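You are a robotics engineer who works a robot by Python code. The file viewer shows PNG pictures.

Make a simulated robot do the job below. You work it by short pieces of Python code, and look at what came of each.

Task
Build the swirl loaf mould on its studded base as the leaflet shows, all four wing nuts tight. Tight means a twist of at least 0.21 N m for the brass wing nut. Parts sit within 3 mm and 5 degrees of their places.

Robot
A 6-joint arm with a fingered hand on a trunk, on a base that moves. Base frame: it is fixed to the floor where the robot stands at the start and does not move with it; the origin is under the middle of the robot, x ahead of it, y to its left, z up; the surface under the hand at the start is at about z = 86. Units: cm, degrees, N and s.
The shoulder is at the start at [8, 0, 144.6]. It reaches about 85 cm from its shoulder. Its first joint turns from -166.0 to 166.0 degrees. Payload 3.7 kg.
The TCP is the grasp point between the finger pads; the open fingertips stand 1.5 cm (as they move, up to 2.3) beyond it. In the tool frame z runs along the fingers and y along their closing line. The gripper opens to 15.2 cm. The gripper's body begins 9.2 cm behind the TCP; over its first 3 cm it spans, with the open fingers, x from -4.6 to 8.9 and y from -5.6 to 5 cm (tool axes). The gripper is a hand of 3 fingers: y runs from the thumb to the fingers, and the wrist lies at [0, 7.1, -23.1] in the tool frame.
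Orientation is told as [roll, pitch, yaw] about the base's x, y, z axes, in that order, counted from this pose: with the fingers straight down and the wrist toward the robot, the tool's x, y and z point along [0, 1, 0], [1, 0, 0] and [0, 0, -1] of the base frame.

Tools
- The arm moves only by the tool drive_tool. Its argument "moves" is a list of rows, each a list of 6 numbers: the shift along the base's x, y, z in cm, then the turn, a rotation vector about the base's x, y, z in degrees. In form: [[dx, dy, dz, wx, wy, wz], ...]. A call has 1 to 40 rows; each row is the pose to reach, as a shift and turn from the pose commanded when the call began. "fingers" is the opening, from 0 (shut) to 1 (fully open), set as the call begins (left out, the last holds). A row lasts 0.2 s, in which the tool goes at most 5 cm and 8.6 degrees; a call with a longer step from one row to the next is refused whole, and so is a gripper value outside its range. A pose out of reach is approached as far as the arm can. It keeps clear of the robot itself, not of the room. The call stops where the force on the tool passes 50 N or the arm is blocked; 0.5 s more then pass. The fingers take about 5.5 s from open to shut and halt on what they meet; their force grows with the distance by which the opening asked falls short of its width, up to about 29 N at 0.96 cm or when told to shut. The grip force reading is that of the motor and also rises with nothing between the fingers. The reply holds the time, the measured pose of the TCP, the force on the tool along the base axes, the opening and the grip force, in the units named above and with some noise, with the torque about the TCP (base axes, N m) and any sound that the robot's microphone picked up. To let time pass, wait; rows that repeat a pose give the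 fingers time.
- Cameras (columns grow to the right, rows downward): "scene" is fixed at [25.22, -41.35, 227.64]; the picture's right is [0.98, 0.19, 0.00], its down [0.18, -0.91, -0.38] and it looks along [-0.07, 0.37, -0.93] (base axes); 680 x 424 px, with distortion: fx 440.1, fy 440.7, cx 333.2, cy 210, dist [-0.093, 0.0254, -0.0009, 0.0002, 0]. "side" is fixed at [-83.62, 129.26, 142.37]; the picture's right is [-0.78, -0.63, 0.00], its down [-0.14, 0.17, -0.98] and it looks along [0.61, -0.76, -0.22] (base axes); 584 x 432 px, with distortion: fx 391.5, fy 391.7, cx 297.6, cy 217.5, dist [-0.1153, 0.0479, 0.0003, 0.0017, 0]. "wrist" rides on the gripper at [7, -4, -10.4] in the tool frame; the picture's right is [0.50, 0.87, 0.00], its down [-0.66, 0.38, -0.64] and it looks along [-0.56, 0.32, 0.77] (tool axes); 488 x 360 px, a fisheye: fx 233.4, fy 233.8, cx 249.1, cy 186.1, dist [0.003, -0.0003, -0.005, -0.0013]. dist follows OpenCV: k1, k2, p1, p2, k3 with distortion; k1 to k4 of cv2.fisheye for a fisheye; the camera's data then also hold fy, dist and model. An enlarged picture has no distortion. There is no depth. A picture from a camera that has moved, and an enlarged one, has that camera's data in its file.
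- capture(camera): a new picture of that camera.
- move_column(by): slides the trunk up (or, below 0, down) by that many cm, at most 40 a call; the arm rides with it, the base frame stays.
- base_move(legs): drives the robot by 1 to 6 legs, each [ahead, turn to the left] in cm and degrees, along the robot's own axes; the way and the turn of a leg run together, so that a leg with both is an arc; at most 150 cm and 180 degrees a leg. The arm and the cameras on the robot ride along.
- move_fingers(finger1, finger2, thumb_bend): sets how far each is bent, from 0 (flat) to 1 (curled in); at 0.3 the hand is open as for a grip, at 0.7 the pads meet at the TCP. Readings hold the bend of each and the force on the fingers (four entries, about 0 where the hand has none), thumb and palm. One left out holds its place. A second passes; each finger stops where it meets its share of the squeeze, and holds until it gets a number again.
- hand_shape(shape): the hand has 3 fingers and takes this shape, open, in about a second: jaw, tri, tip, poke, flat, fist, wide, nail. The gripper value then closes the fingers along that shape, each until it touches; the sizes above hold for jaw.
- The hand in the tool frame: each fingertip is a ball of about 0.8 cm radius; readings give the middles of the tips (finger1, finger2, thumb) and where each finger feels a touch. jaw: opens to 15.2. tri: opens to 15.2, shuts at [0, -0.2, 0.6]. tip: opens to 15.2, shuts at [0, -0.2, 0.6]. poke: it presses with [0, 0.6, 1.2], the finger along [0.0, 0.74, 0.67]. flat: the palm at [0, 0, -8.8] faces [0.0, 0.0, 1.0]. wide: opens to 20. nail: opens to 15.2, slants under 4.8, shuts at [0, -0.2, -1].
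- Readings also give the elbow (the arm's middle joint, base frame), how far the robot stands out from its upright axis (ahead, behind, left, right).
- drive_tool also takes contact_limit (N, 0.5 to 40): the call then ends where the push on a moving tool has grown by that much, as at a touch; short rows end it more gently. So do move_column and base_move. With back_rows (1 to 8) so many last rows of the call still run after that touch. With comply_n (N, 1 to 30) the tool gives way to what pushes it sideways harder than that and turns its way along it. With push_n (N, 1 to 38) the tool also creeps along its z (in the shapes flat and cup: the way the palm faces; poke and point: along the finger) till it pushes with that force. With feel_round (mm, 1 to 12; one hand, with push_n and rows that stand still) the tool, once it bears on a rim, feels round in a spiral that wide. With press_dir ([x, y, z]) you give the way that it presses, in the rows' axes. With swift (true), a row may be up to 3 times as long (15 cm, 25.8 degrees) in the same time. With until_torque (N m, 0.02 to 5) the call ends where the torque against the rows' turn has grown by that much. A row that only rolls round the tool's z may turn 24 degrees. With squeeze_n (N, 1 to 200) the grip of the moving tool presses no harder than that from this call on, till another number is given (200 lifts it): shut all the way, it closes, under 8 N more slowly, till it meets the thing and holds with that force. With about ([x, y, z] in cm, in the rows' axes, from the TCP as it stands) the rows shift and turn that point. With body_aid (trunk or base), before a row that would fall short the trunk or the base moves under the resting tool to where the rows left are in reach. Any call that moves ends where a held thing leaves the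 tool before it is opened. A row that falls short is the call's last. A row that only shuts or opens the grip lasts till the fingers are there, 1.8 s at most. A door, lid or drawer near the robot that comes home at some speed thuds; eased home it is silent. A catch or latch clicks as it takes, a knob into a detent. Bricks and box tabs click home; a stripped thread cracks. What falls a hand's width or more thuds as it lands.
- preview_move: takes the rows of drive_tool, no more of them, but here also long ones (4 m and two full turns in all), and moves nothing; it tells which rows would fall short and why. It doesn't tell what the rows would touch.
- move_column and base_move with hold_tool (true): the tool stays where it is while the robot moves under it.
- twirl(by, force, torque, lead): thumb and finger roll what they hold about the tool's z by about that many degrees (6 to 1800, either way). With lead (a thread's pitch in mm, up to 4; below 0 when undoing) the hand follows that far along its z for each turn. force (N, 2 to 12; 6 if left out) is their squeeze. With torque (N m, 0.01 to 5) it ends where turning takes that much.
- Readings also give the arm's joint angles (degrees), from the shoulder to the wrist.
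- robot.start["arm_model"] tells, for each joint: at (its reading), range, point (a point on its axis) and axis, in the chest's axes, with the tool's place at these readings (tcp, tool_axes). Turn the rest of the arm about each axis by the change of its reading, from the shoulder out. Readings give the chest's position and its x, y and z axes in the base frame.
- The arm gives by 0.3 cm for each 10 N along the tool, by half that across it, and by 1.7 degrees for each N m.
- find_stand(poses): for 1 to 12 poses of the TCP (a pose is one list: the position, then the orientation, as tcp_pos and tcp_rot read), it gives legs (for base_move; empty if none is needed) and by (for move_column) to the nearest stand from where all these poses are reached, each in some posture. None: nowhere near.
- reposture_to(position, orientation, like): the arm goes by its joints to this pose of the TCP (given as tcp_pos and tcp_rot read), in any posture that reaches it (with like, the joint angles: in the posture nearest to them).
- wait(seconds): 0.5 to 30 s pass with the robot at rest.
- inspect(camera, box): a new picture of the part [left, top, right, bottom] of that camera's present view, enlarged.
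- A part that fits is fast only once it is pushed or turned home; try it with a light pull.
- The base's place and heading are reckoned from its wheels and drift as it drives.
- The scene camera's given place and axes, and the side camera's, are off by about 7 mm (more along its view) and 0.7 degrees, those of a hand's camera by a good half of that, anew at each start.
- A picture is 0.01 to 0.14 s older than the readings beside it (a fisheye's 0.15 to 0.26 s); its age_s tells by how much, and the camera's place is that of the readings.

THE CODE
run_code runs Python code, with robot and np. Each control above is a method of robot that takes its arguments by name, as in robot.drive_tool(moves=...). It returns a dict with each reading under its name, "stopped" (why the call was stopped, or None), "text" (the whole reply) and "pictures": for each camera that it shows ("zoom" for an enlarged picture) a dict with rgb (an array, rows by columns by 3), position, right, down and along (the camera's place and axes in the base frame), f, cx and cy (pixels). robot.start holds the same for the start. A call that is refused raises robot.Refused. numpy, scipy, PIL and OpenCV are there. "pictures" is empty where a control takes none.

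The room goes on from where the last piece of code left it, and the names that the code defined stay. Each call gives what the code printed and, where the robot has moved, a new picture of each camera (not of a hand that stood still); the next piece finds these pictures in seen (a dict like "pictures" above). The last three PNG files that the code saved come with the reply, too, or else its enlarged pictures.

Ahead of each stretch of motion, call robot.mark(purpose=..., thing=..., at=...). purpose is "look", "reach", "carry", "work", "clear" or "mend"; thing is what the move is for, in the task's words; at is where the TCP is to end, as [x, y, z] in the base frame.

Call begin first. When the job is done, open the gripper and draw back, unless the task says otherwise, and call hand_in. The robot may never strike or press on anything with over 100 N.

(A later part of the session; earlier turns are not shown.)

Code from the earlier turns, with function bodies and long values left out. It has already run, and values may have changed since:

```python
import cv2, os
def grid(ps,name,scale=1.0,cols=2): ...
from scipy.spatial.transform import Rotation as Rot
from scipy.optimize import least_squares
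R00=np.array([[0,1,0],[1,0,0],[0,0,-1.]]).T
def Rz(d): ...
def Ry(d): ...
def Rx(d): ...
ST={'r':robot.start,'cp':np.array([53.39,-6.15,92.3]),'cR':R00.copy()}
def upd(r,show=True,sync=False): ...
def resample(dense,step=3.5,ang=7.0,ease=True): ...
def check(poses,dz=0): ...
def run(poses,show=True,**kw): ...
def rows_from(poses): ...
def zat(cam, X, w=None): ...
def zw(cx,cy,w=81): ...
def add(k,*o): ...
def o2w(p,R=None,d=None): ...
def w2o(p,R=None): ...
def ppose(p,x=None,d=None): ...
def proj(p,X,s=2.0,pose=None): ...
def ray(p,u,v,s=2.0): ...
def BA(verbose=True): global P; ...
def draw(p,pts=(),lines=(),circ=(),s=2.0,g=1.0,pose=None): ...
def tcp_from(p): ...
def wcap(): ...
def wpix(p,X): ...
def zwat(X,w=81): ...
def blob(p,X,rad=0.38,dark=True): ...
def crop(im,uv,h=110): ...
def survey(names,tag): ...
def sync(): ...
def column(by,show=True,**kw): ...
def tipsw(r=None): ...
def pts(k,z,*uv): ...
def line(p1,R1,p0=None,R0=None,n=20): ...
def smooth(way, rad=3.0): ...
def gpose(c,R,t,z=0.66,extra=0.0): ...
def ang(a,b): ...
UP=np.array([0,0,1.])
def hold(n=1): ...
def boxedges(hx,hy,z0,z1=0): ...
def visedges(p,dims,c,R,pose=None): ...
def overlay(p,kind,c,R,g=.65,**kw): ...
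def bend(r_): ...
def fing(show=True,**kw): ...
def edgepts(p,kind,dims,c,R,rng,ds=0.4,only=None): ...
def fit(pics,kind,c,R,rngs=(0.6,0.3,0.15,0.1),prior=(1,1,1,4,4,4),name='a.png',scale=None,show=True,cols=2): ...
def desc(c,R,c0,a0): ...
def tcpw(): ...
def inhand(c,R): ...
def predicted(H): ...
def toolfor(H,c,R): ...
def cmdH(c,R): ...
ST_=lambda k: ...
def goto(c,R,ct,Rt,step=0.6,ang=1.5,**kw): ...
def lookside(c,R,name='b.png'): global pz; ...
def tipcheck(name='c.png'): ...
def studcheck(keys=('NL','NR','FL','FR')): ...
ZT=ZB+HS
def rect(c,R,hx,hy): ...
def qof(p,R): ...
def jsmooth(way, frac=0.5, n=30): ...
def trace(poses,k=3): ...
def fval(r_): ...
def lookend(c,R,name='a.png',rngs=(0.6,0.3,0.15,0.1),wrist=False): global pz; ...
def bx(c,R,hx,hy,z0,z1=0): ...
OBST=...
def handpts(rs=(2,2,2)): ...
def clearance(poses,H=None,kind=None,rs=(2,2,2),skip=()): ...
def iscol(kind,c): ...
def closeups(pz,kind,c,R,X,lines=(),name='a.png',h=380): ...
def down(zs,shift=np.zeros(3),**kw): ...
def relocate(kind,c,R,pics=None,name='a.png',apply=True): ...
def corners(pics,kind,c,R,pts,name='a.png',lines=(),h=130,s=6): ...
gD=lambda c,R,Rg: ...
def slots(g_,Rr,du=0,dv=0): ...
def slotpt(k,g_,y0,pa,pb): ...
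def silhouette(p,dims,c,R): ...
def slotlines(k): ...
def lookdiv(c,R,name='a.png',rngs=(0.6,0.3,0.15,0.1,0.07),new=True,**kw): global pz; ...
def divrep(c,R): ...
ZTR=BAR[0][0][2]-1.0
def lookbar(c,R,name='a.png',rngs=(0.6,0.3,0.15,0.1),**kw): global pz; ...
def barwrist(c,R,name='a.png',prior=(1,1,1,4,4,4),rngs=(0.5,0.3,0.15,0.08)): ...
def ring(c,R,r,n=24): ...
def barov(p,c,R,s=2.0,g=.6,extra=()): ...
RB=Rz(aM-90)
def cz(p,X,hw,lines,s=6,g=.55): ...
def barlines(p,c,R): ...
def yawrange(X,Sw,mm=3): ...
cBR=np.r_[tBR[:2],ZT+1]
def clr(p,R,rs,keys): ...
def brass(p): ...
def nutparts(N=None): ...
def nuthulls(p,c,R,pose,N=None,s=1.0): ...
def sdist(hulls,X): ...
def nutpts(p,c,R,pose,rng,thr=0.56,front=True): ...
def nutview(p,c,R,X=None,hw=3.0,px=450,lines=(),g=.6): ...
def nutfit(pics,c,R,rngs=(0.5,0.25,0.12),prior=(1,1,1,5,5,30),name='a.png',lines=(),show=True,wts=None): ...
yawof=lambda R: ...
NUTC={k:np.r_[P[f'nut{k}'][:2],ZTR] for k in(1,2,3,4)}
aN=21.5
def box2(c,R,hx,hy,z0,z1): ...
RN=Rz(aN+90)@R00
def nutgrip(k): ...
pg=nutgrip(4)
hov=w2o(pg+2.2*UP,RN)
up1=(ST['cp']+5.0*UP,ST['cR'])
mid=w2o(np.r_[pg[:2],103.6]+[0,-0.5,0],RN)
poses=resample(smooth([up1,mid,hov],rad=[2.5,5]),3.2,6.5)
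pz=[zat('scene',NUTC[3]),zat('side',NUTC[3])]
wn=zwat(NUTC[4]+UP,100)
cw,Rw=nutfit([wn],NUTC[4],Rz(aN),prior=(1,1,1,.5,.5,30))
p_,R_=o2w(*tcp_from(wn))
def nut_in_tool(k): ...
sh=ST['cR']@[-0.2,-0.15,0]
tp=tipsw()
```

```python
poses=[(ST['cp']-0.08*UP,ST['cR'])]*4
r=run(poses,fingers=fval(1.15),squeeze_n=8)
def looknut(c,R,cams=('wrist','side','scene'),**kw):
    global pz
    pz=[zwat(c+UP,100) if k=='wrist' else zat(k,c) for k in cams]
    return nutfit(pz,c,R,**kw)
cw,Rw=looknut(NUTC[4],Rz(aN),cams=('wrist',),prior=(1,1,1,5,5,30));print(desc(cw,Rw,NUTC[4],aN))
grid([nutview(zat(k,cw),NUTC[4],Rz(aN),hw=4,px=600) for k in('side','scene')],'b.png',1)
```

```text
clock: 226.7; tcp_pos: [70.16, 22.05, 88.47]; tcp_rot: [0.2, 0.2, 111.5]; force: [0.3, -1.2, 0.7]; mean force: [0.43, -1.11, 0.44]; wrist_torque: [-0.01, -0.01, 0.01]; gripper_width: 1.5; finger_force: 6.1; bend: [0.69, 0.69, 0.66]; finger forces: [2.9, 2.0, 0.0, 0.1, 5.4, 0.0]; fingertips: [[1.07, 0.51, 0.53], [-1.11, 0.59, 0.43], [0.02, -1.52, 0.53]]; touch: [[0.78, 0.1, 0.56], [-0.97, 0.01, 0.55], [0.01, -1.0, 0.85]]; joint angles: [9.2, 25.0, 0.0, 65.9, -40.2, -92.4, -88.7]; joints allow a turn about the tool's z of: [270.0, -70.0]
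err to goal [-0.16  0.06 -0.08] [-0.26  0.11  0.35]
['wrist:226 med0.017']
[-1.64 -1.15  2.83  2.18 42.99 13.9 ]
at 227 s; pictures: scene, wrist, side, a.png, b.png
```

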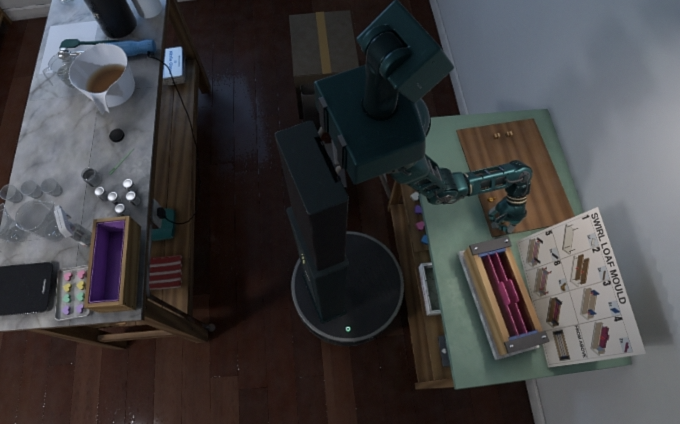

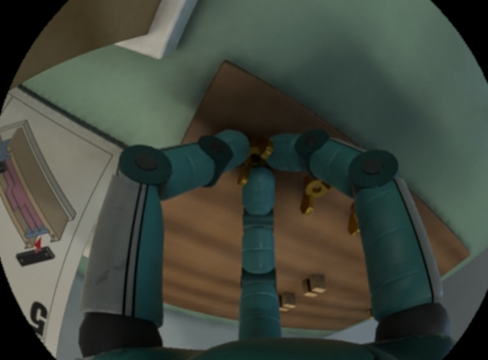

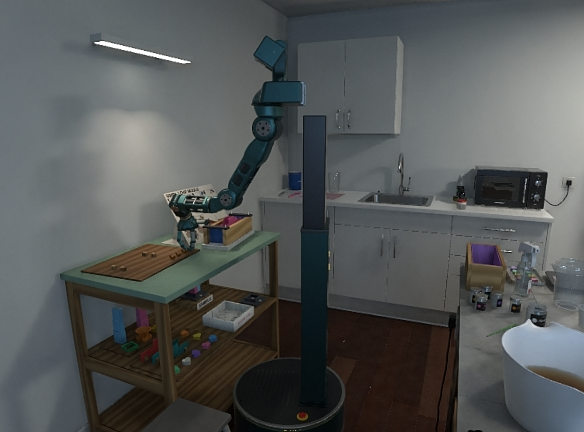

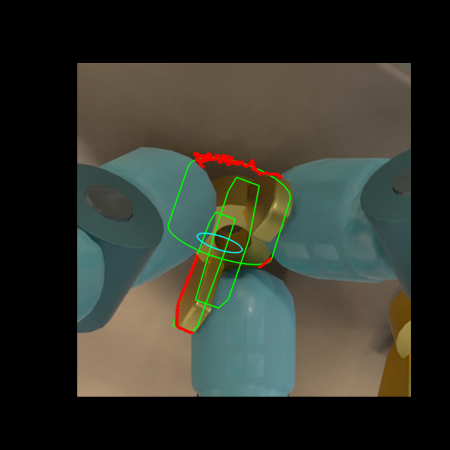

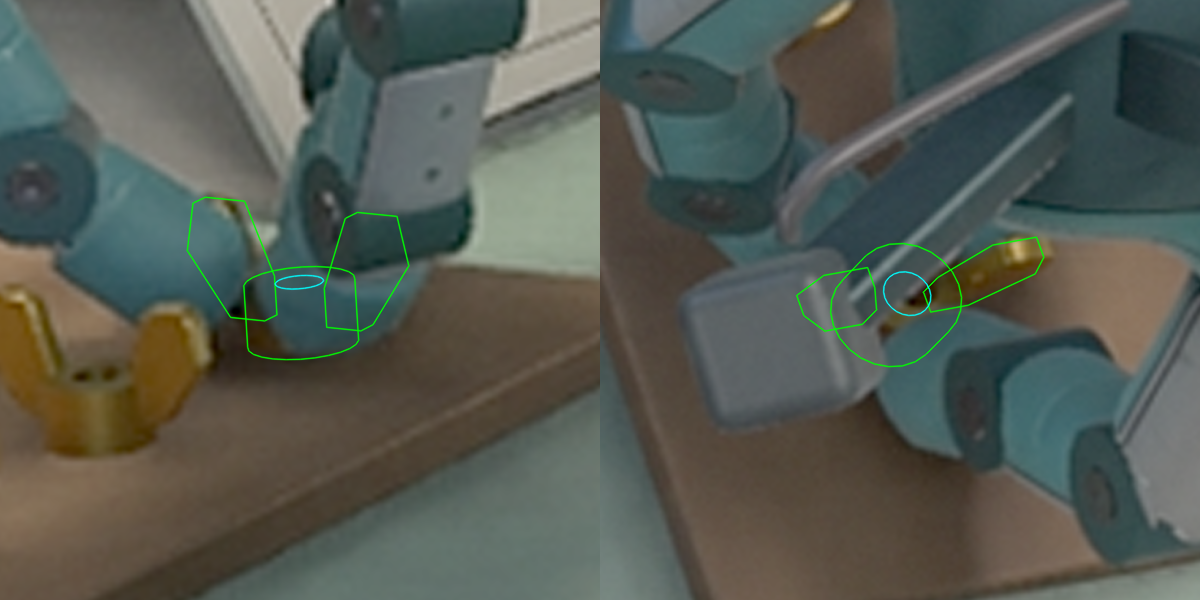

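```python
w0=zw(258,150,70)
robot.mark(purpose='carry',thing='first wing nut',at=[float(x) for x in w2o(ST_('NR')+1.7*UP)])
r=down([-0.5,-1.3,-2.3,-3.3,-3.8])
w1=zw(258,150,70)
grid([draw(w0,s=1.6,g=.5),draw(w1,s=1.6,g=.5)],'a.png',1)
grid([nutview(zat(k,NUTC[4]+3.8*UP),NUTC[4]+3.8*UP,Rz(aN),hw=4,px=600) for k in('side','scene')],'b.png',1)
```

```text
n=5 dmax=54.3 j6min=-99.0 j7 -93.9..-89.1 j4 67..75 elbow zmin=115
clock: 228.1; tcp_pos: [70.08, 22.02, 92.27]; tcp_rot: [0.2, 0.1, 111.5]; force: [0.1, 0.7, 0.0]; wrist_torque: [0.01, -0.01, -0.01]; gripper_width: 1.29; finger_force: 3.9; bend: [0.7, 0.7, 0.67]; finger forces: [0.8, 0.1, 0.1, 0.0, 1.1, 0.0]; fingertips: [[0.93, 0.47, 0.39], [-0.89, 0.49, 0.43], [0.06, -1.12, 0.4]]; touch: [[0.79, -0.13, 0.72], -, [0.42, -0.61, 0.6]]; joint angles: [9.2, 24.5, 0.0, 74.8, -40.7, -98.9, -94.3]; joints allow a turn about the tool's z of: [30.0, -70.0]
err to goal [-0.24  0.03 -0.08] [-0.17  0.15  0.35]
at 228 s; pictures: scene, wrist, side, a.png, b.png
```

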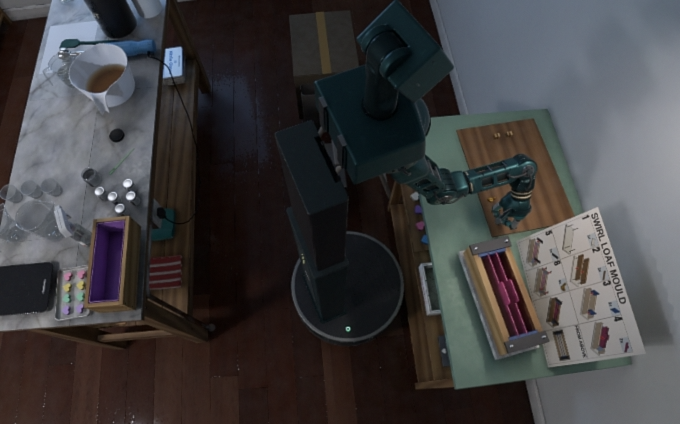

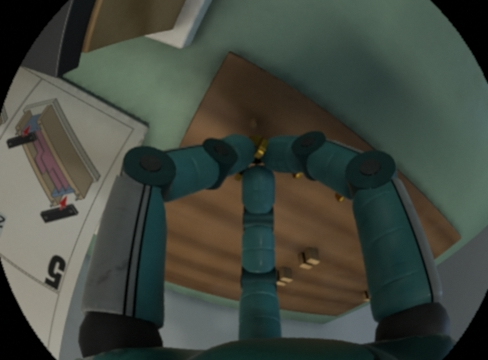

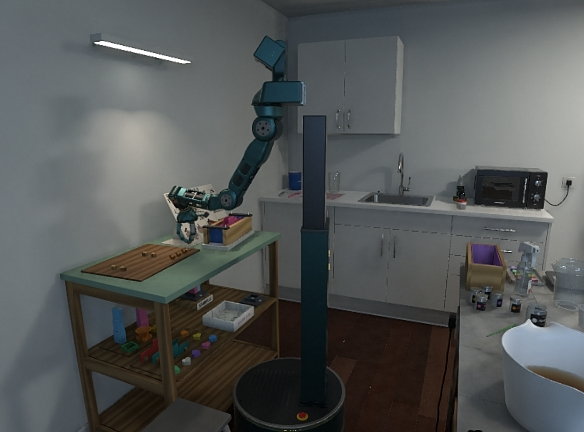

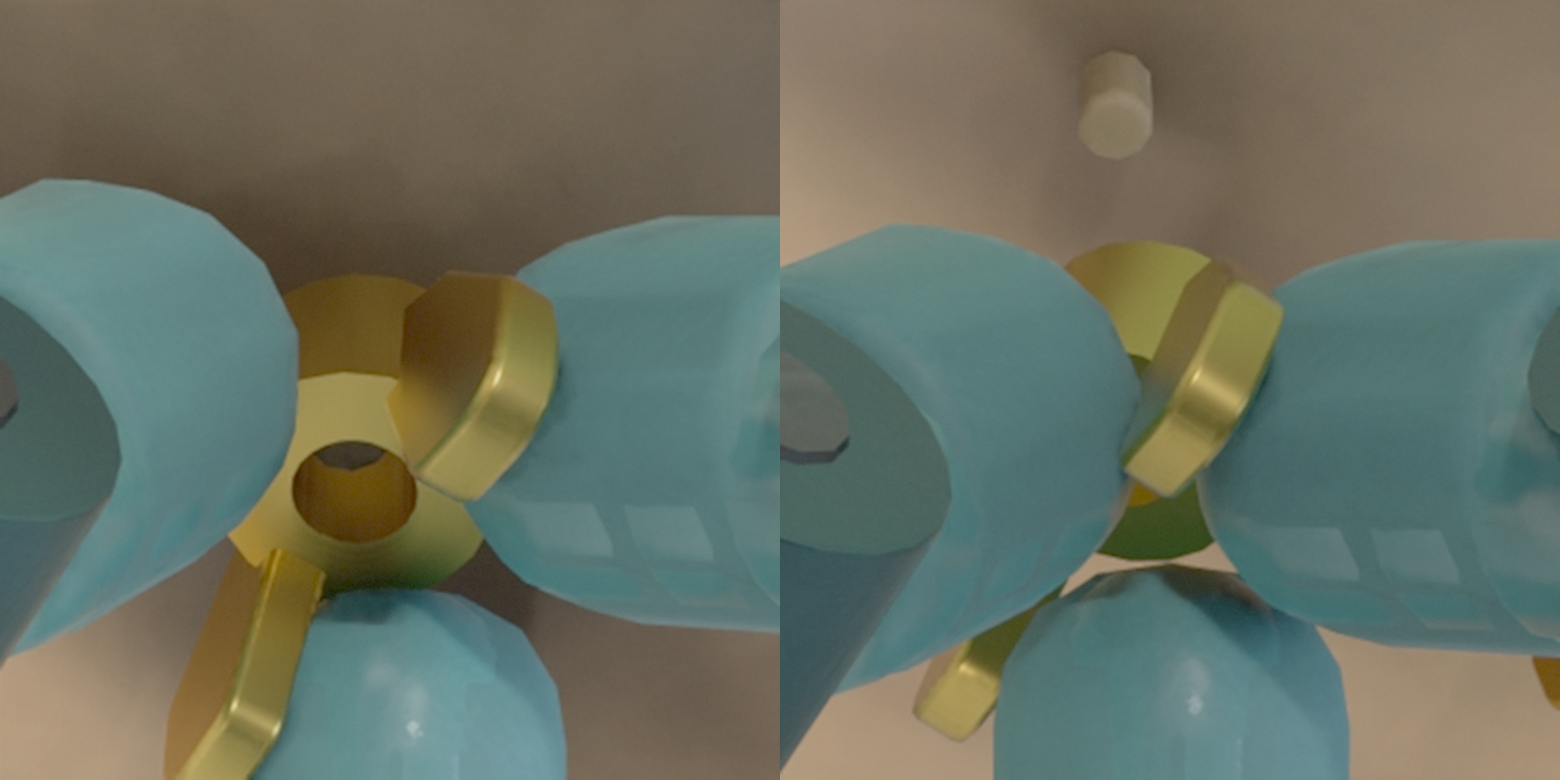

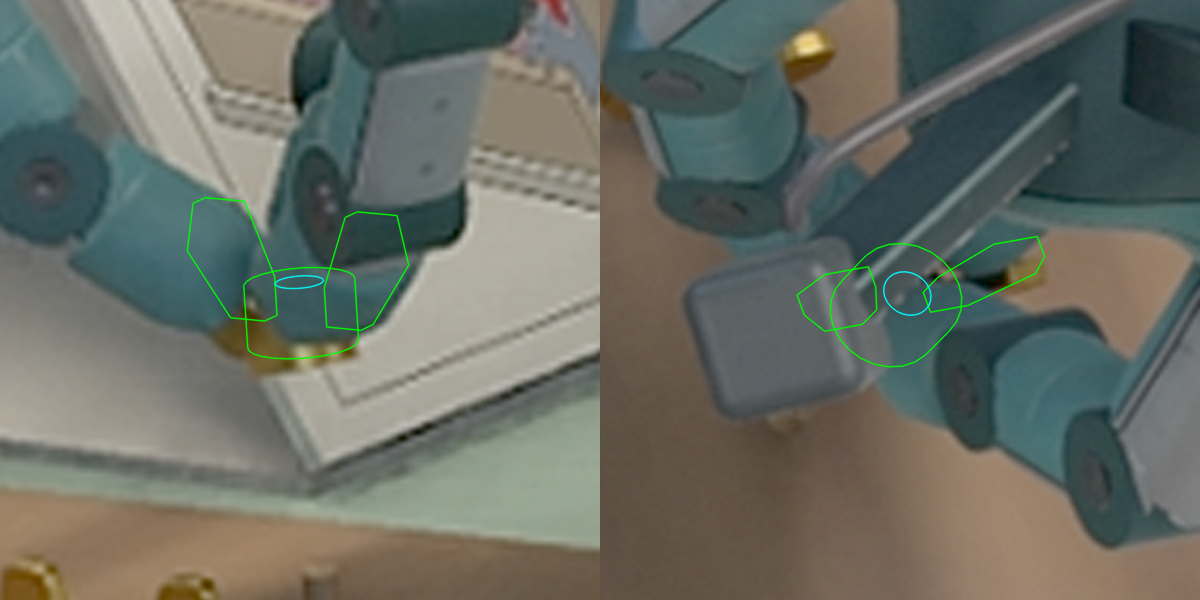

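```python
def nutfit(pics,c,R,rngs=(0.5,0.25,0.12),prior=(1,1,1,5,5,30),name='a.png',lines=(),show=True,wts=None,thr=0.56,wshift=0.0,hw=3.0):
    # wshift: how far the wrist camera's given place may be off (cm)
    global WSH,COST
    c0=np.array(c,float);R0=R.copy();x=np.zeros(9);po=[ppose(p) for p in pics];wts=wts or [1]*len(pics)
    mk=lambda x:(c0+x[:3],Rot.from_rotvec(np.radians(x[3:6])).as_matrix()@R0)
    ws=lambda p,x:x[6:]*wshift*(p['cam']=='wrist')
    for rng in rngs:
        c,R=mk(x);D=[nutpts(p,c+ws(p,x),R,q,rng,thr) for p,q in zip(pics,po)];fs=max(0.03,rng/4)
        rob=lambda e:np.sign(e)*fs*np.sqrt(np.log1p((e/fs)**2))
        def res(x):
            c,R=mk(x);return np.concatenate([x[:6]/np.array(prior)*0.1,x[6:]*0.1]+[w*rob(sdist(nuthulls(p,c+ws(p,x),R,q),X)/sc) for p,q,(X,sc),w in zip(pics,po,D,wts) if len(X)])
        sol=least_squares(res,x,x_scale=[1,1,1,30,30,30,3,3,3]);x=sol.x
    c,R=mk(x);WSH=x[6:]*wshift;COST=sol.cost
    if show: print([f"{p['cam']}:{len(X)} med{np.median(abs(sdist(nuthulls(p,c+ws(p,x),R,q),X)))/sc:.3f}" for p,q,(X,sc) in zip(pics,po,D) if len(X)],WSH)
    if name: grid([nutview(p,c+ws(p,x),R,X,lines=lines,hw=hw) for p,(X,sc) in zip(pics,D)],name,1,len(pics))
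    return c,R
c0=NUTC[4]+3.5*UP+Rz(aN)@[0.05,0,0];R0=Rz(aN)@Ry(25)
pz=[zw(258,150,70),zat('side',c0),zat('scene',c0)]
cw,Rw=nutfit(pz,c0,R0,rngs=(0.6,0.4,0.25,0.12),prior=(.7,.7,.7,10,10,15),wshift=0.15,thr=0.5,hw=2.2);print(desc(cw,Rw,NUTC[4],aN))
print(robot.capture(camera='wrist')['text'])
```

```text
['wrist:382 med0.018', 'side:12 med0.041', 'scene:13 med0.011'] [ 0.01 -0.06  0.14]
[-0.35  0.09  3.77  5.21 25.94 -0.29]
taken
at 228 s; pictures: a.png
```

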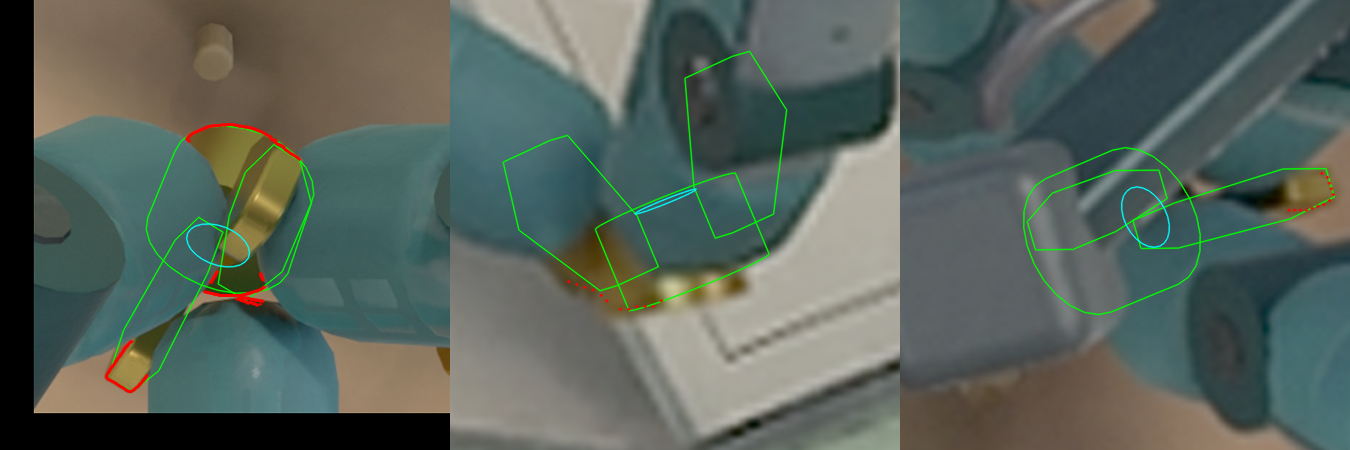

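```python
def gridov(im,step=50):
    im=im.copy()
    for x in range(0,im.shape[1],step):
        for y in range(0,im.shape[0],step):
            cv2.drawMarker(im,(x,y),(255,0,0),cv2.MARKER_CROSS,6,1)
        cv2.putText(im,str(x),(x+2,12),0,0.4,(255,255,255),1)
    for y in range(0,im.shape[0],step): cv2.putText(im,str(y),(2,y+4),0,0.4,(255,255,255),1)
    return im
res=[]
for tl,rl,dz,dx in((12,0,3.6,0.0),(12,-12,3.55,0),(12,12,3.55,0),(20,-10,3.5,0)):
    c,R=nutfit(pz,NUTC[4]+dz*UP+Rz(aN)@[dx-0.15,0,0],Rz(aN)@Ry(tl)@Rx(rl),rngs=(0.25,0.12),prior=(.3,.3,.3,5,5,8),wshift=0.1,thr=0.5,name=None);print(desc(c,R,NUTC[4],aN),COST);res.append((c,R,WSH))
grid([gridov(draw(w1,s=1.6,g=.5)),crop(draw(pz[1],s=10,g=.6),proj(pz[1],c0+.6*UP,10),390)],'a.png',1)
grid([nutview(p,c+w*(p['cam']=='wrist'),R,hw=2.2,px=400) for p in pz[:2] for c,R,w in res],'b.png',1,4)
```

```text
['wrist:370 med0.013', 'side:13 med0.013', 'scene:13 med0.022'] [-0.01 -0.01  0.02]
[-0.2   0.14  3.68 11.4  19.66  2.67] 0.12866854617210963
['wrist:327 med0.019', 'side:10 med0.035', 'scene:11 med0.032'] [-0.04 -0.03  0.04]
[-0.15 -0.02  3.75 -6.95 10.36 -5.33] 0.15019351934333955
['wrist:321 med0.013', 'side:13 med0.023', 'scene:9 med0.023'] [-0.02  0.01  0.04]
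[-0.16  0.13  3.67 18.38 18.41 -3.68] 0.109745974026926
['wrist:349 med0.022', 'side:10 med0.022', 'scene:12 med0.022'] [0.01 0.01 0.06]
[-0.3  -0.04  3.66 -3.46 26.24 -0.82] 0.1485768323992836
at 228 s; pictures: a.png, b.png
```

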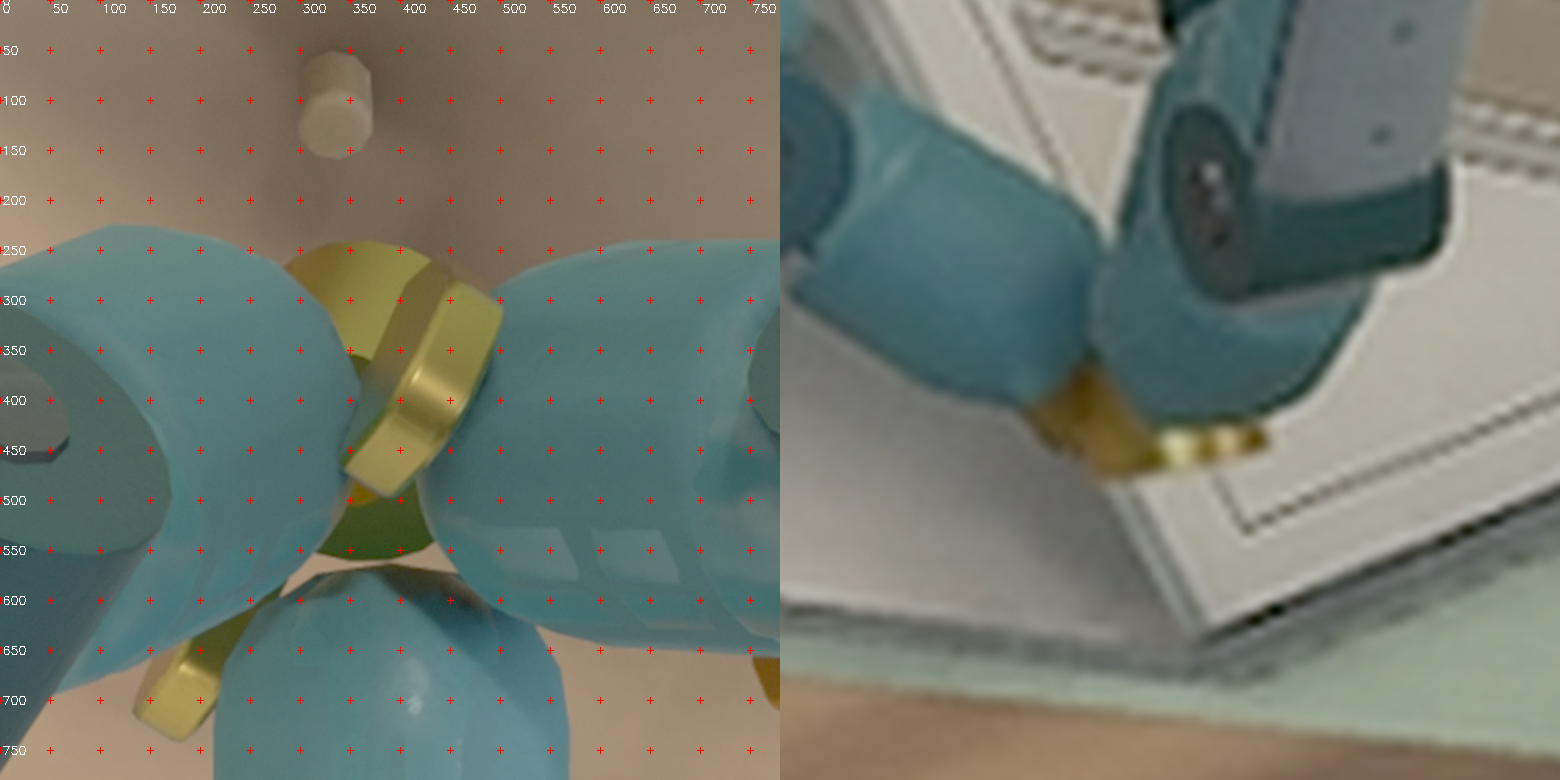

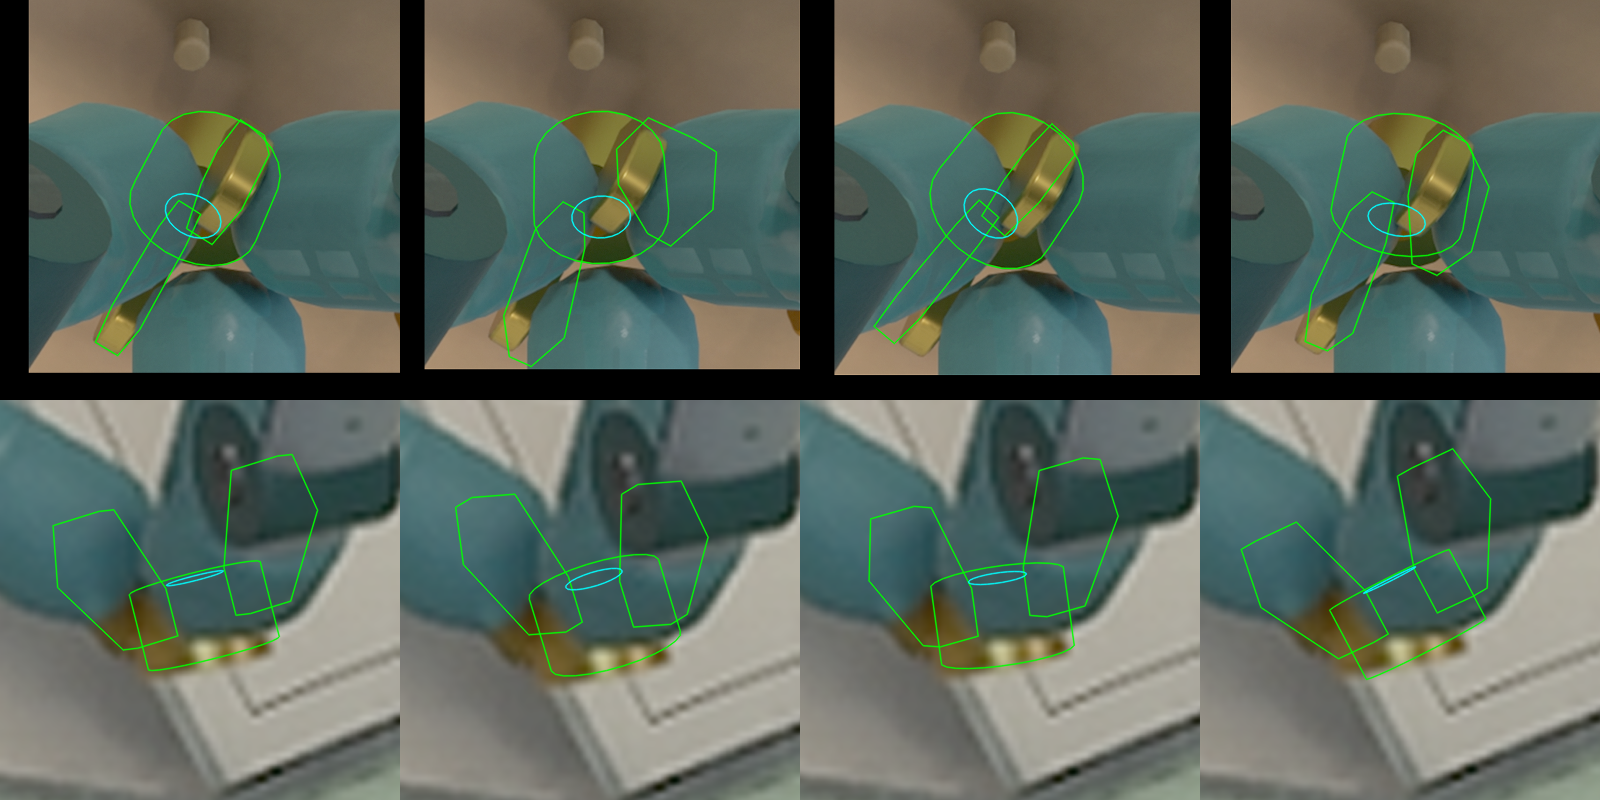

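```python
sh=Rz(aN)@[2.6,0,0];p0=ST['cp'].copy()
robot.mark(purpose='mend',thing='first wing nut',at=[float(x) for x in p0+sh-3.7*UP])
poses=resample(smooth([(p0+sh-2.0*UP,ST['cR']),(p0+sh-3.72*UP,ST['cR'])],rad=0.8),0.45,5)
assert check(poses)
r=run(poses,contact_limit=2.0)
cN=NUTC[4]+sh
pz=[zw(258,150,70),zat('side',cN),zat('scene',cN)]
grid([nutview(p,cN,Rz(aN),hw=2.5,px=500) for p in pz],'a.png',1,3)
```

```text
n=13 dmax=56.7 j6min=-98.6 j7 -93.7..-85.9 j4 56..74 elbow zmin=115
clock: 231.2; tcp_pos: [72.66, 22.96, 88.93]; tcp_rot: [0.2, 0.1, 111.5]; force: [-0.6, -0.5, -0.3]; wrist_torque: [0.03, 0.02, -0.01]; gripper_width: 1.16; finger_force: 4.7; bend: [0.7, 0.7, 0.67]; finger forces: [2.2, 0.0, 0.1, 0.0, 1.7, 0.0]; fingertips: [[0.82, 0.49, 0.36], [-0.73, 0.43, 0.43], [0.03, -1.14, 0.54]]; touch: [[0.61, 0.02, 0.75], -, [0.39, -0.74, 0.72]]; joint angles: [9.3, 30.6, 0.0, 57.1, -40.1, -90.0, -86.8]; joints allow a turn about the tool's z of: [40.0, -70.0]; stopped in row 13: the force on the tool changed by as much as was asked; the commanded pose now lies on the row's line, as far along as the tool got
err to goal [-0.08  0.02  0.3 ] [-0.17  0.15  0.35]
at 231 s; pictures: scene, wrist, side, a.png
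```

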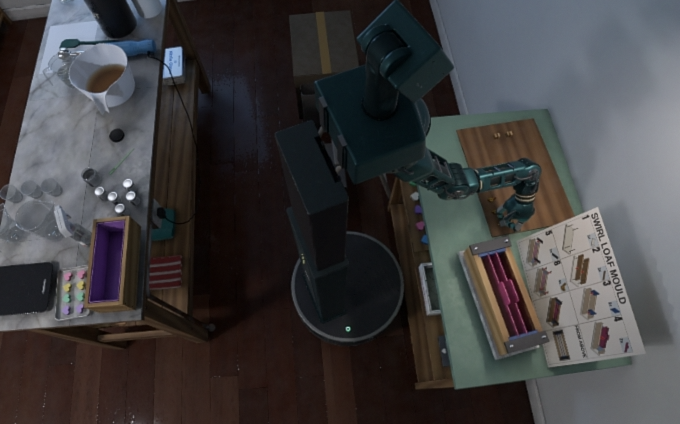

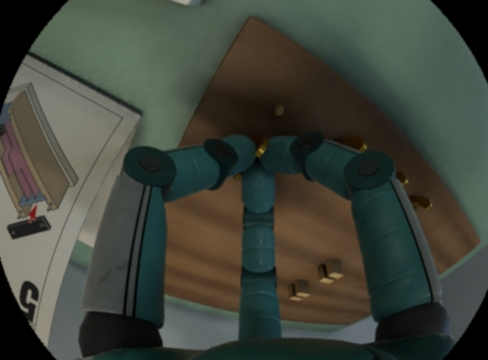

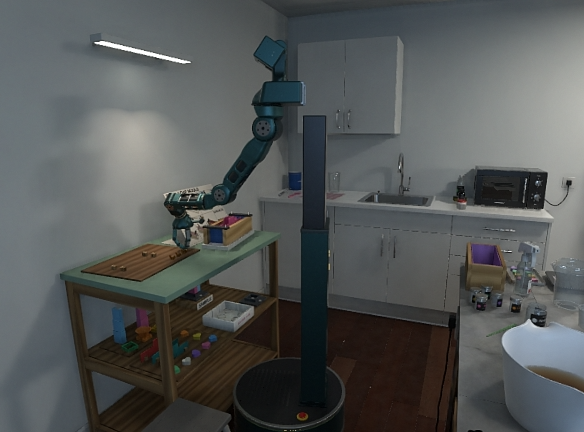

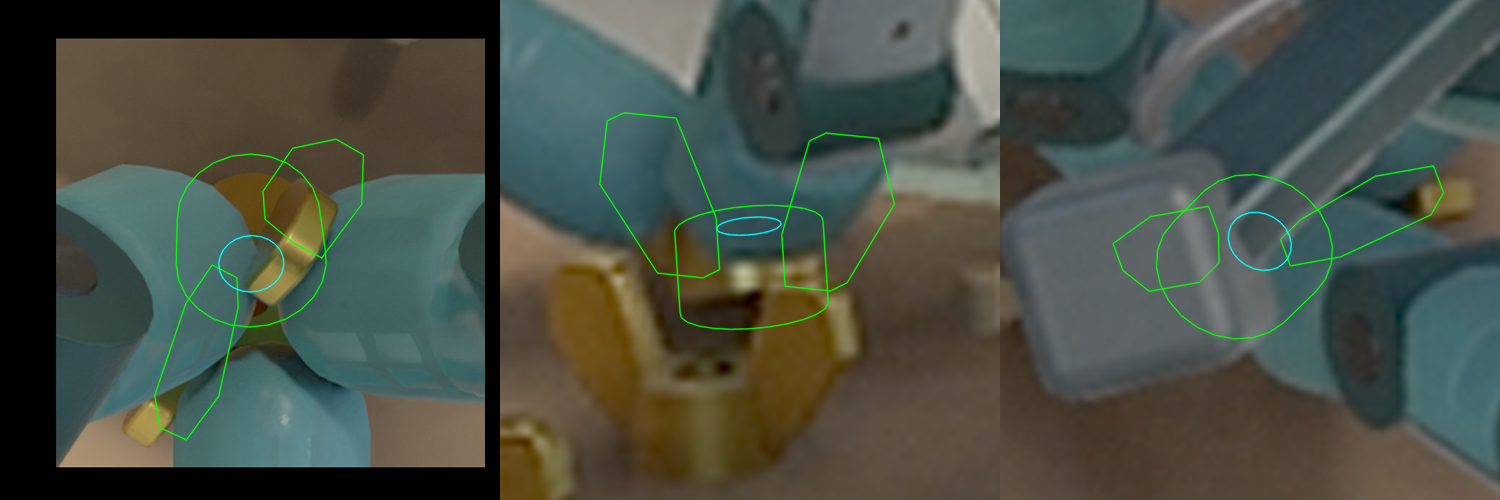

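```python
r=run([(ST['cp']-0.1*UP,ST['cR'])]*4,fingers=fval(2.5))
pz=[zw(258,150,80),zat('side',cN),zat('scene',cN)]
cw,Rw=nutfit([pz[0]],cN,Rz(aN),prior=(1,1,1,.5,.5,20),thr=0.5,name=None);print(desc(cw,Rw,cN,aN))
grid([nutview(pz[0],cw,Rw,hw=2.5,px=500)]+[nutview(p,cN,Rz(aN),hw=2.5,px=500) for p in pz[1:]],'a.png',1,3)
for r_ in(4,6,8.4): clearance([(ST['cp']+3*UP,ST['cR'])],rs=(r_,)*3)
```

```text
clock: 232.5; tcp_pos: [72.55, 22.96, 88.92]; tcp_rot: [0.2, 0.1, 111.5]; force: [-0.1, -0.1, 0.2]; mean force: [-0.14, 0.0, 0.23]; wrist_torque: [0.02, -0.02, 0.0]; gripper_width: 3.42; finger_force: 0.0; bend: [0.62, 0.62, 0.61]; finger forces: [0.0, 0.0, 0.1, 0.1, 0.1, 0.0]; fingertips: [[2.05, 1.25, 0.57], [-2.15, 1.13, 0.65], [0.05, -2.58, 0.6]]; joint angles: [9.3, 30.6, 0.0, 56.9, -40.1, -89.8, -86.7]; joints allow a turn about the tool's z of: [40.0, -70.0]
err to goal [-0.11  0.    0.09] [0. 0. 0.]
['wrist:206 med0.010'] [0. 0. 0.]
[-0.06 -0.03  0.29  0.08  0.07  0.25]
clearance {'leaflet': (3.37, 0), 'table': (3.55, 0), 'FL': (4.48, 0), 'bar1': (4.39, 0), 'nut3': (2.68, 0), 'nut4': (2.43, 0), 'hub3': (3.16, 0), 'hub4': (3.0, 0)}
clearance {'leaflet': (2.53, 0), 'table': (3.54, 0), 'FL': (4.48, 0), 'bar1': (4.39, 0), 'nut3': (2.26, 0), 'nut4': (3.21, 0), 'hub3': (3.26, 0), 'hub4': (3.83, 0)}
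clearance {'leaflet': (2.23, 0), 'table': (3.53, 0), 'FL': (4.48, 0), 'bar1': (4.39, 0), 'nut3': (3.14, 0), 'nut4': (4.89, 0), 'hub3': (4.46, 0)}
at 232 s; pictures: scene, wrist, side, a.png
```

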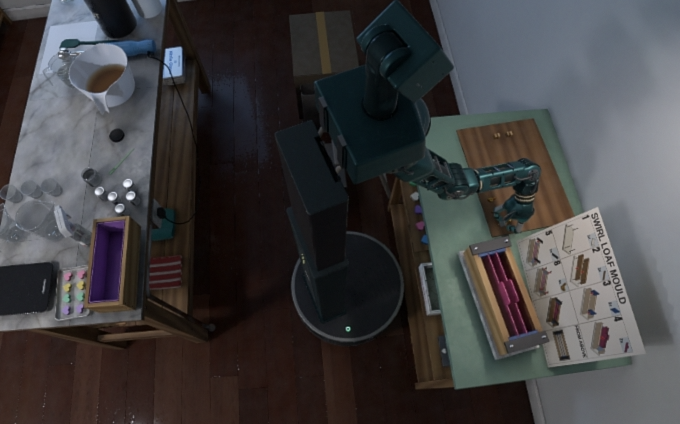

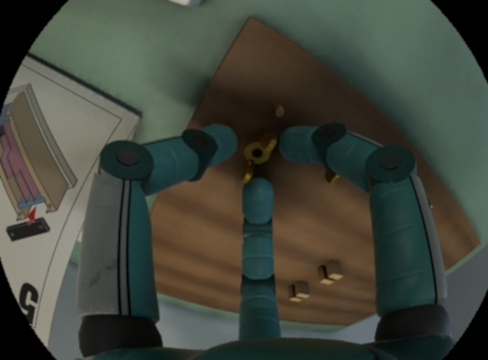

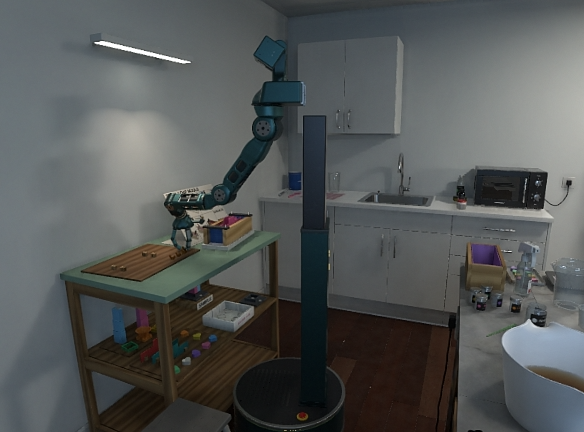

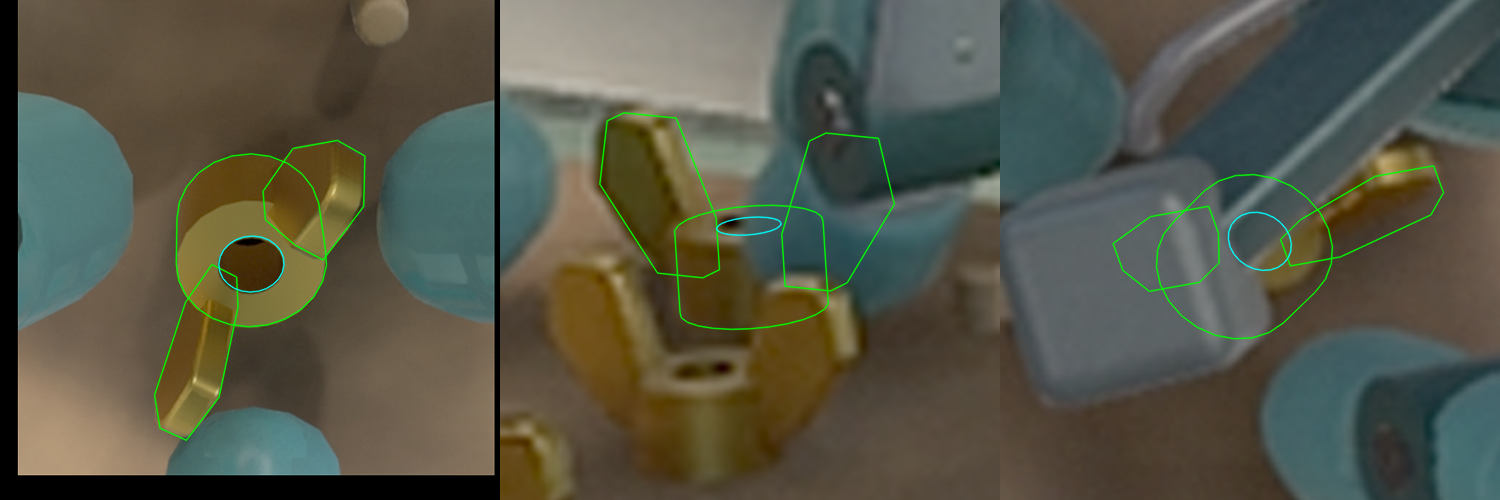

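```python
NUTC[4]=cN+Rz(aN)@[-0.03,0.15,0];k=4
OBST[f'nut{k}']=box2(NUTC[k],Rz(aN),1.58,0.16,ZTR+.3,ZTR+1.8);OBST[f'hub{k}']=box2(NUTC[k],Rz(aN),.65,.71,ZTR,ZTR+.85)
for r_ in(4,6,8.4): clearance([(ST['cp']+0.7*UP,ST['cR'])],rs=(r_,)*3)
r=down([-0.7],show=False)
r=upd(robot.hand_shape(shape='nail'))
r=run(hold(3),fingers=fval(2.6),squeeze_n=8)
grid([nutview(zat('side',cN),NUTC[4],Rz(aN),hw=6,px=800),nutview(zw(258,150,120),NUTC[4],Rz(aN),hw=4,px=800)],'a.png',1)
```

```text
clearance {'leaflet': (2.29, 0), 'table': (1.25, 0), 'sF': (3.36, 0), 'FL': (3.29, 0), 'bar1': (2.65, 0), 'nut3': (1.39, 0), 'nut4': (1.65, 0), 'hub3': (1.37, 0), 'hub4': (2.34, 0)}
clearance {'leaflet': (1.43, 0), 'table': (1.24, 0), 'sF': (3.36, 0), 'FL': (3.29, 0), 'bar1': (2.65, 0), 'nut3': (0.82, 0), 'nut4': (3.59, 0), 'hub3': (1.53, 0), 'hub4': (4.23, 0)}
clearance {'leaflet': (1.07, 0), 'table': (1.23, 0), 'sF': (3.36, 0), 'FL': (3.29, 0), 'bar1': (2.65, 0), 'nut2': (4.88, 0), 'nut3': (2.15, 0), 'hub3': (3.26, 0)}
n=1 dmax=56.2 j6min=-91.0 j7 -87.7..-87.7 j4 59..59 elbow zmin=117
clock: 233.9; tcp_pos: [72.6, 23.05, 89.54]; tcp_rot: [0.2, 0.1, 111.5]; force: [-0.2, 0.0, 0.2]; wrist_torque: [0.01, 0.02, -0.01]; gripper_width: 14.19; finger_force: 0.0; bend: [0.31, 0.31, 0.33]; finger forces: [0.0, 0.0, 0.0, 0.1, 0.0, 0.1]; fingertips: [[7.24, 4.09, 0.75], [-7.22, 4.08, 0.55], [-0.06, -8.32, 0.65]]; joint angles: [9.3, 30.4, 0.0, 58.8, -40.1, -91.1, -87.7]
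clock: 237.1; tcp_pos: [72.6, 23.04, 89.53]; tcp_rot: [0.2, 0.1, 111.5]; force: [-0.7, 0.5, 0.4]; mean force: [-0.05, 0.07, -0.01]; wrist_torque: [0.02, -0.02, -0.03]; gripper_width: 3.48; finger_force: 0.0; bend: [0.66, 0.66, 0.52]; finger forces: [0.1, 0.0, 0.0, 0.1, 0.1, 0.0]; fingertips: [[2.3, 1.28, -0.91], [-2.34, 1.3, -0.99], [0.04, -2.62, -0.79]]; joint angles: [9.3, 30.4, 0.0, 58.8, -40.1, -91.1, -87.7]; joints allow a turn about the tool's z of: [50.0, -70.0]
err to goal [-0.06  0.08 -0.  ] [0. 0. 0.]
at 237 s; pictures: scene, wrist, side, a.png
```

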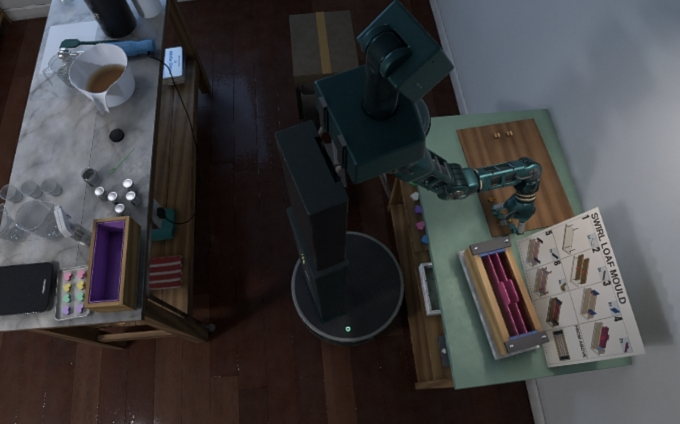

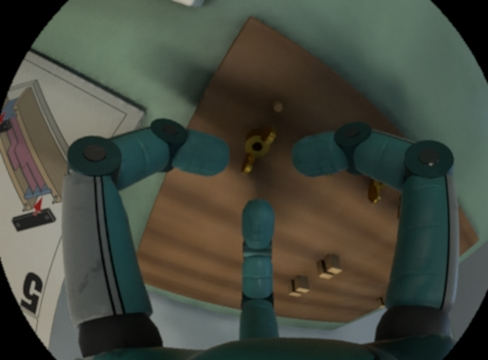

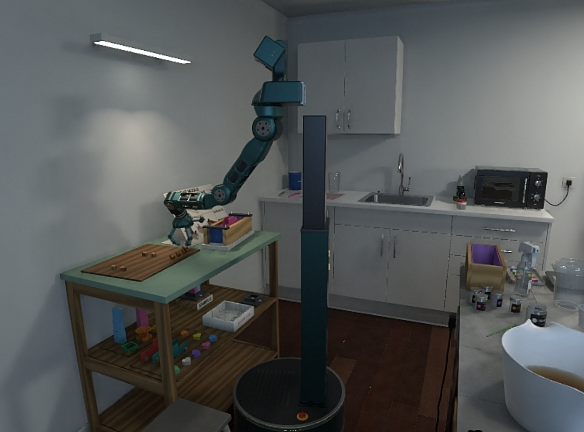

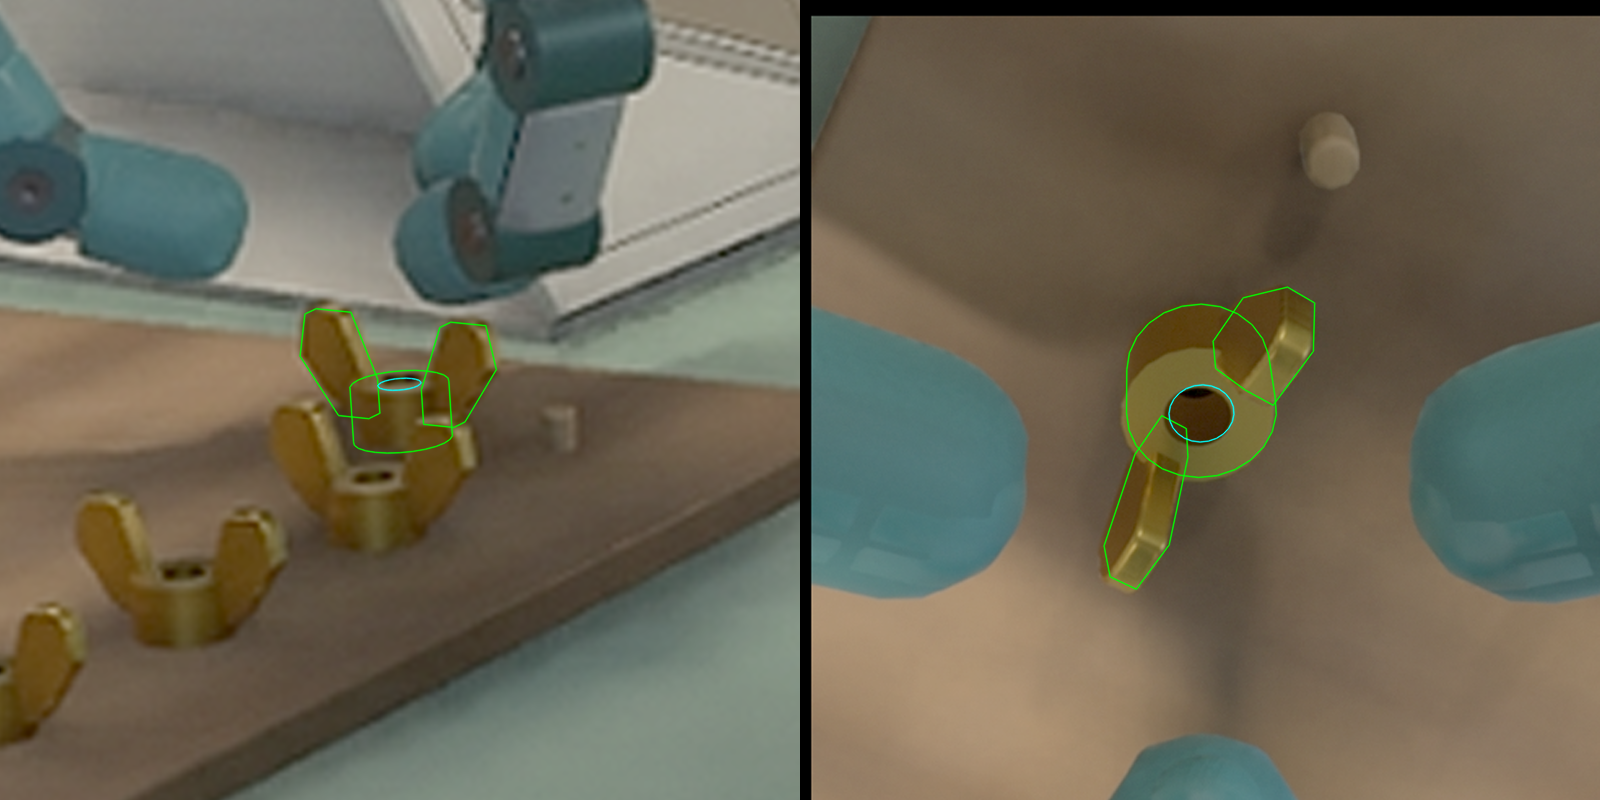

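```python
SHAPE='nail'
def handpts(rs=(2,2,2)):
    out=[]
    for a,r_ in zip((30,150,270),rs):
        e=np.array([np.cos(np.radians(a)),np.sin(np.radians(a)),0])
        ch=[(r_,.66),(r_+1.5,-.7),(r_+2.5,-4.0),(3.75,-8.9)] if SHAPE!='nail' else [(r_+.2,-.8),(r_+2.05,-1.4),(r_+3.3,-4.5),(3.75,-8.9)]
        for (r0,z0),(r1,z1) in zip(ch[:-1],ch[1:]):
            out+=[np.r_[e*(r0+(r1-r0)*t)+[0,0,z0+(z1-z0)*t],0.88] for t in (0,.33,.66)]
    return np.array(out+[[0,0,-12,5],[7,-4,-10.9,2],[0,3.5,-18.5,4],[0,7.1,-23.1,5]])
q=nut_in_tool(4)
sh=ST['cR']@[q[0],q[1]+0.1,0]
zs=[0.4,0.9,1.4,1.9,2.3,2.55,2.7,2.8]
clearance([(ST['cp']+sh-z*UP,ST['cR']) for z in zs],rs=(2.6,)*3)
r=down(zs,shift=sh,contact_limit=2.5)
q=nut_in_tool(4)
grid([nutview(zat('side',cN),NUTC[4],Rz(aN),hw=6,px=800),nutview(zw(258,170,120),NUTC[4],Rz(aN),hw=4,px=800)],'b.png',1)
```

```text
['wrist:202 med0.010'] [0. 0. 0.]
nut in tool [ 0.01 -0.01  2.93] 21.719905919117608
clearance {'leaflet': (2.09, 7), 'table': (-0.09, 7), 'sF': (1.83, 7), 'FL': (3.03, 7), 'bar1': (1.62, 7), 'nut3': (0.99, 7), 'nut4': (0.61, 7), 'hub3': (0.78, 7), 'hub4': (0.9, 7), 'endL': (4.86, 7)}
n=8 dmax=57.8 j6min=-90.3 j7 -87.0..-82.8 j4 50..58 elbow zmin=117
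clock: 239.1; tcp_pos: [72.57, 23.09, 86.67]; tcp_rot: [0.2, 0.1, 111.5]; force: [-0.4, 0.4, -0.4]; wrist_torque: [0.04, 0.02, 0.03]; gripper_width: 3.48; finger_force: 0.1; bend: [0.66, 0.66, 0.52]; finger forces: [0.0, 0.0, 0.0, 0.0, 0.0, 0.0]; fingertips: [[2.3, 1.28, -0.91], [-2.34, 1.3, -0.99], [0.04, -2.62, -0.79]]; joint angles: [9.2, 31.9, 0.0, 49.8, -40.2, -85.5, -82.8]; joints allow a turn about the tool's z of: [30.0, -70.0]
err to goal [-0.05  0.05 -0.06] [0. 0. 0.]
['wrist:202 med0.015'] [0. 0. 0.]
nut in tool [ 0.11 -0.22  0.05] 22.190098312930296
at 239 s; pictures: scene, wrist, side, a.png, b.png
```

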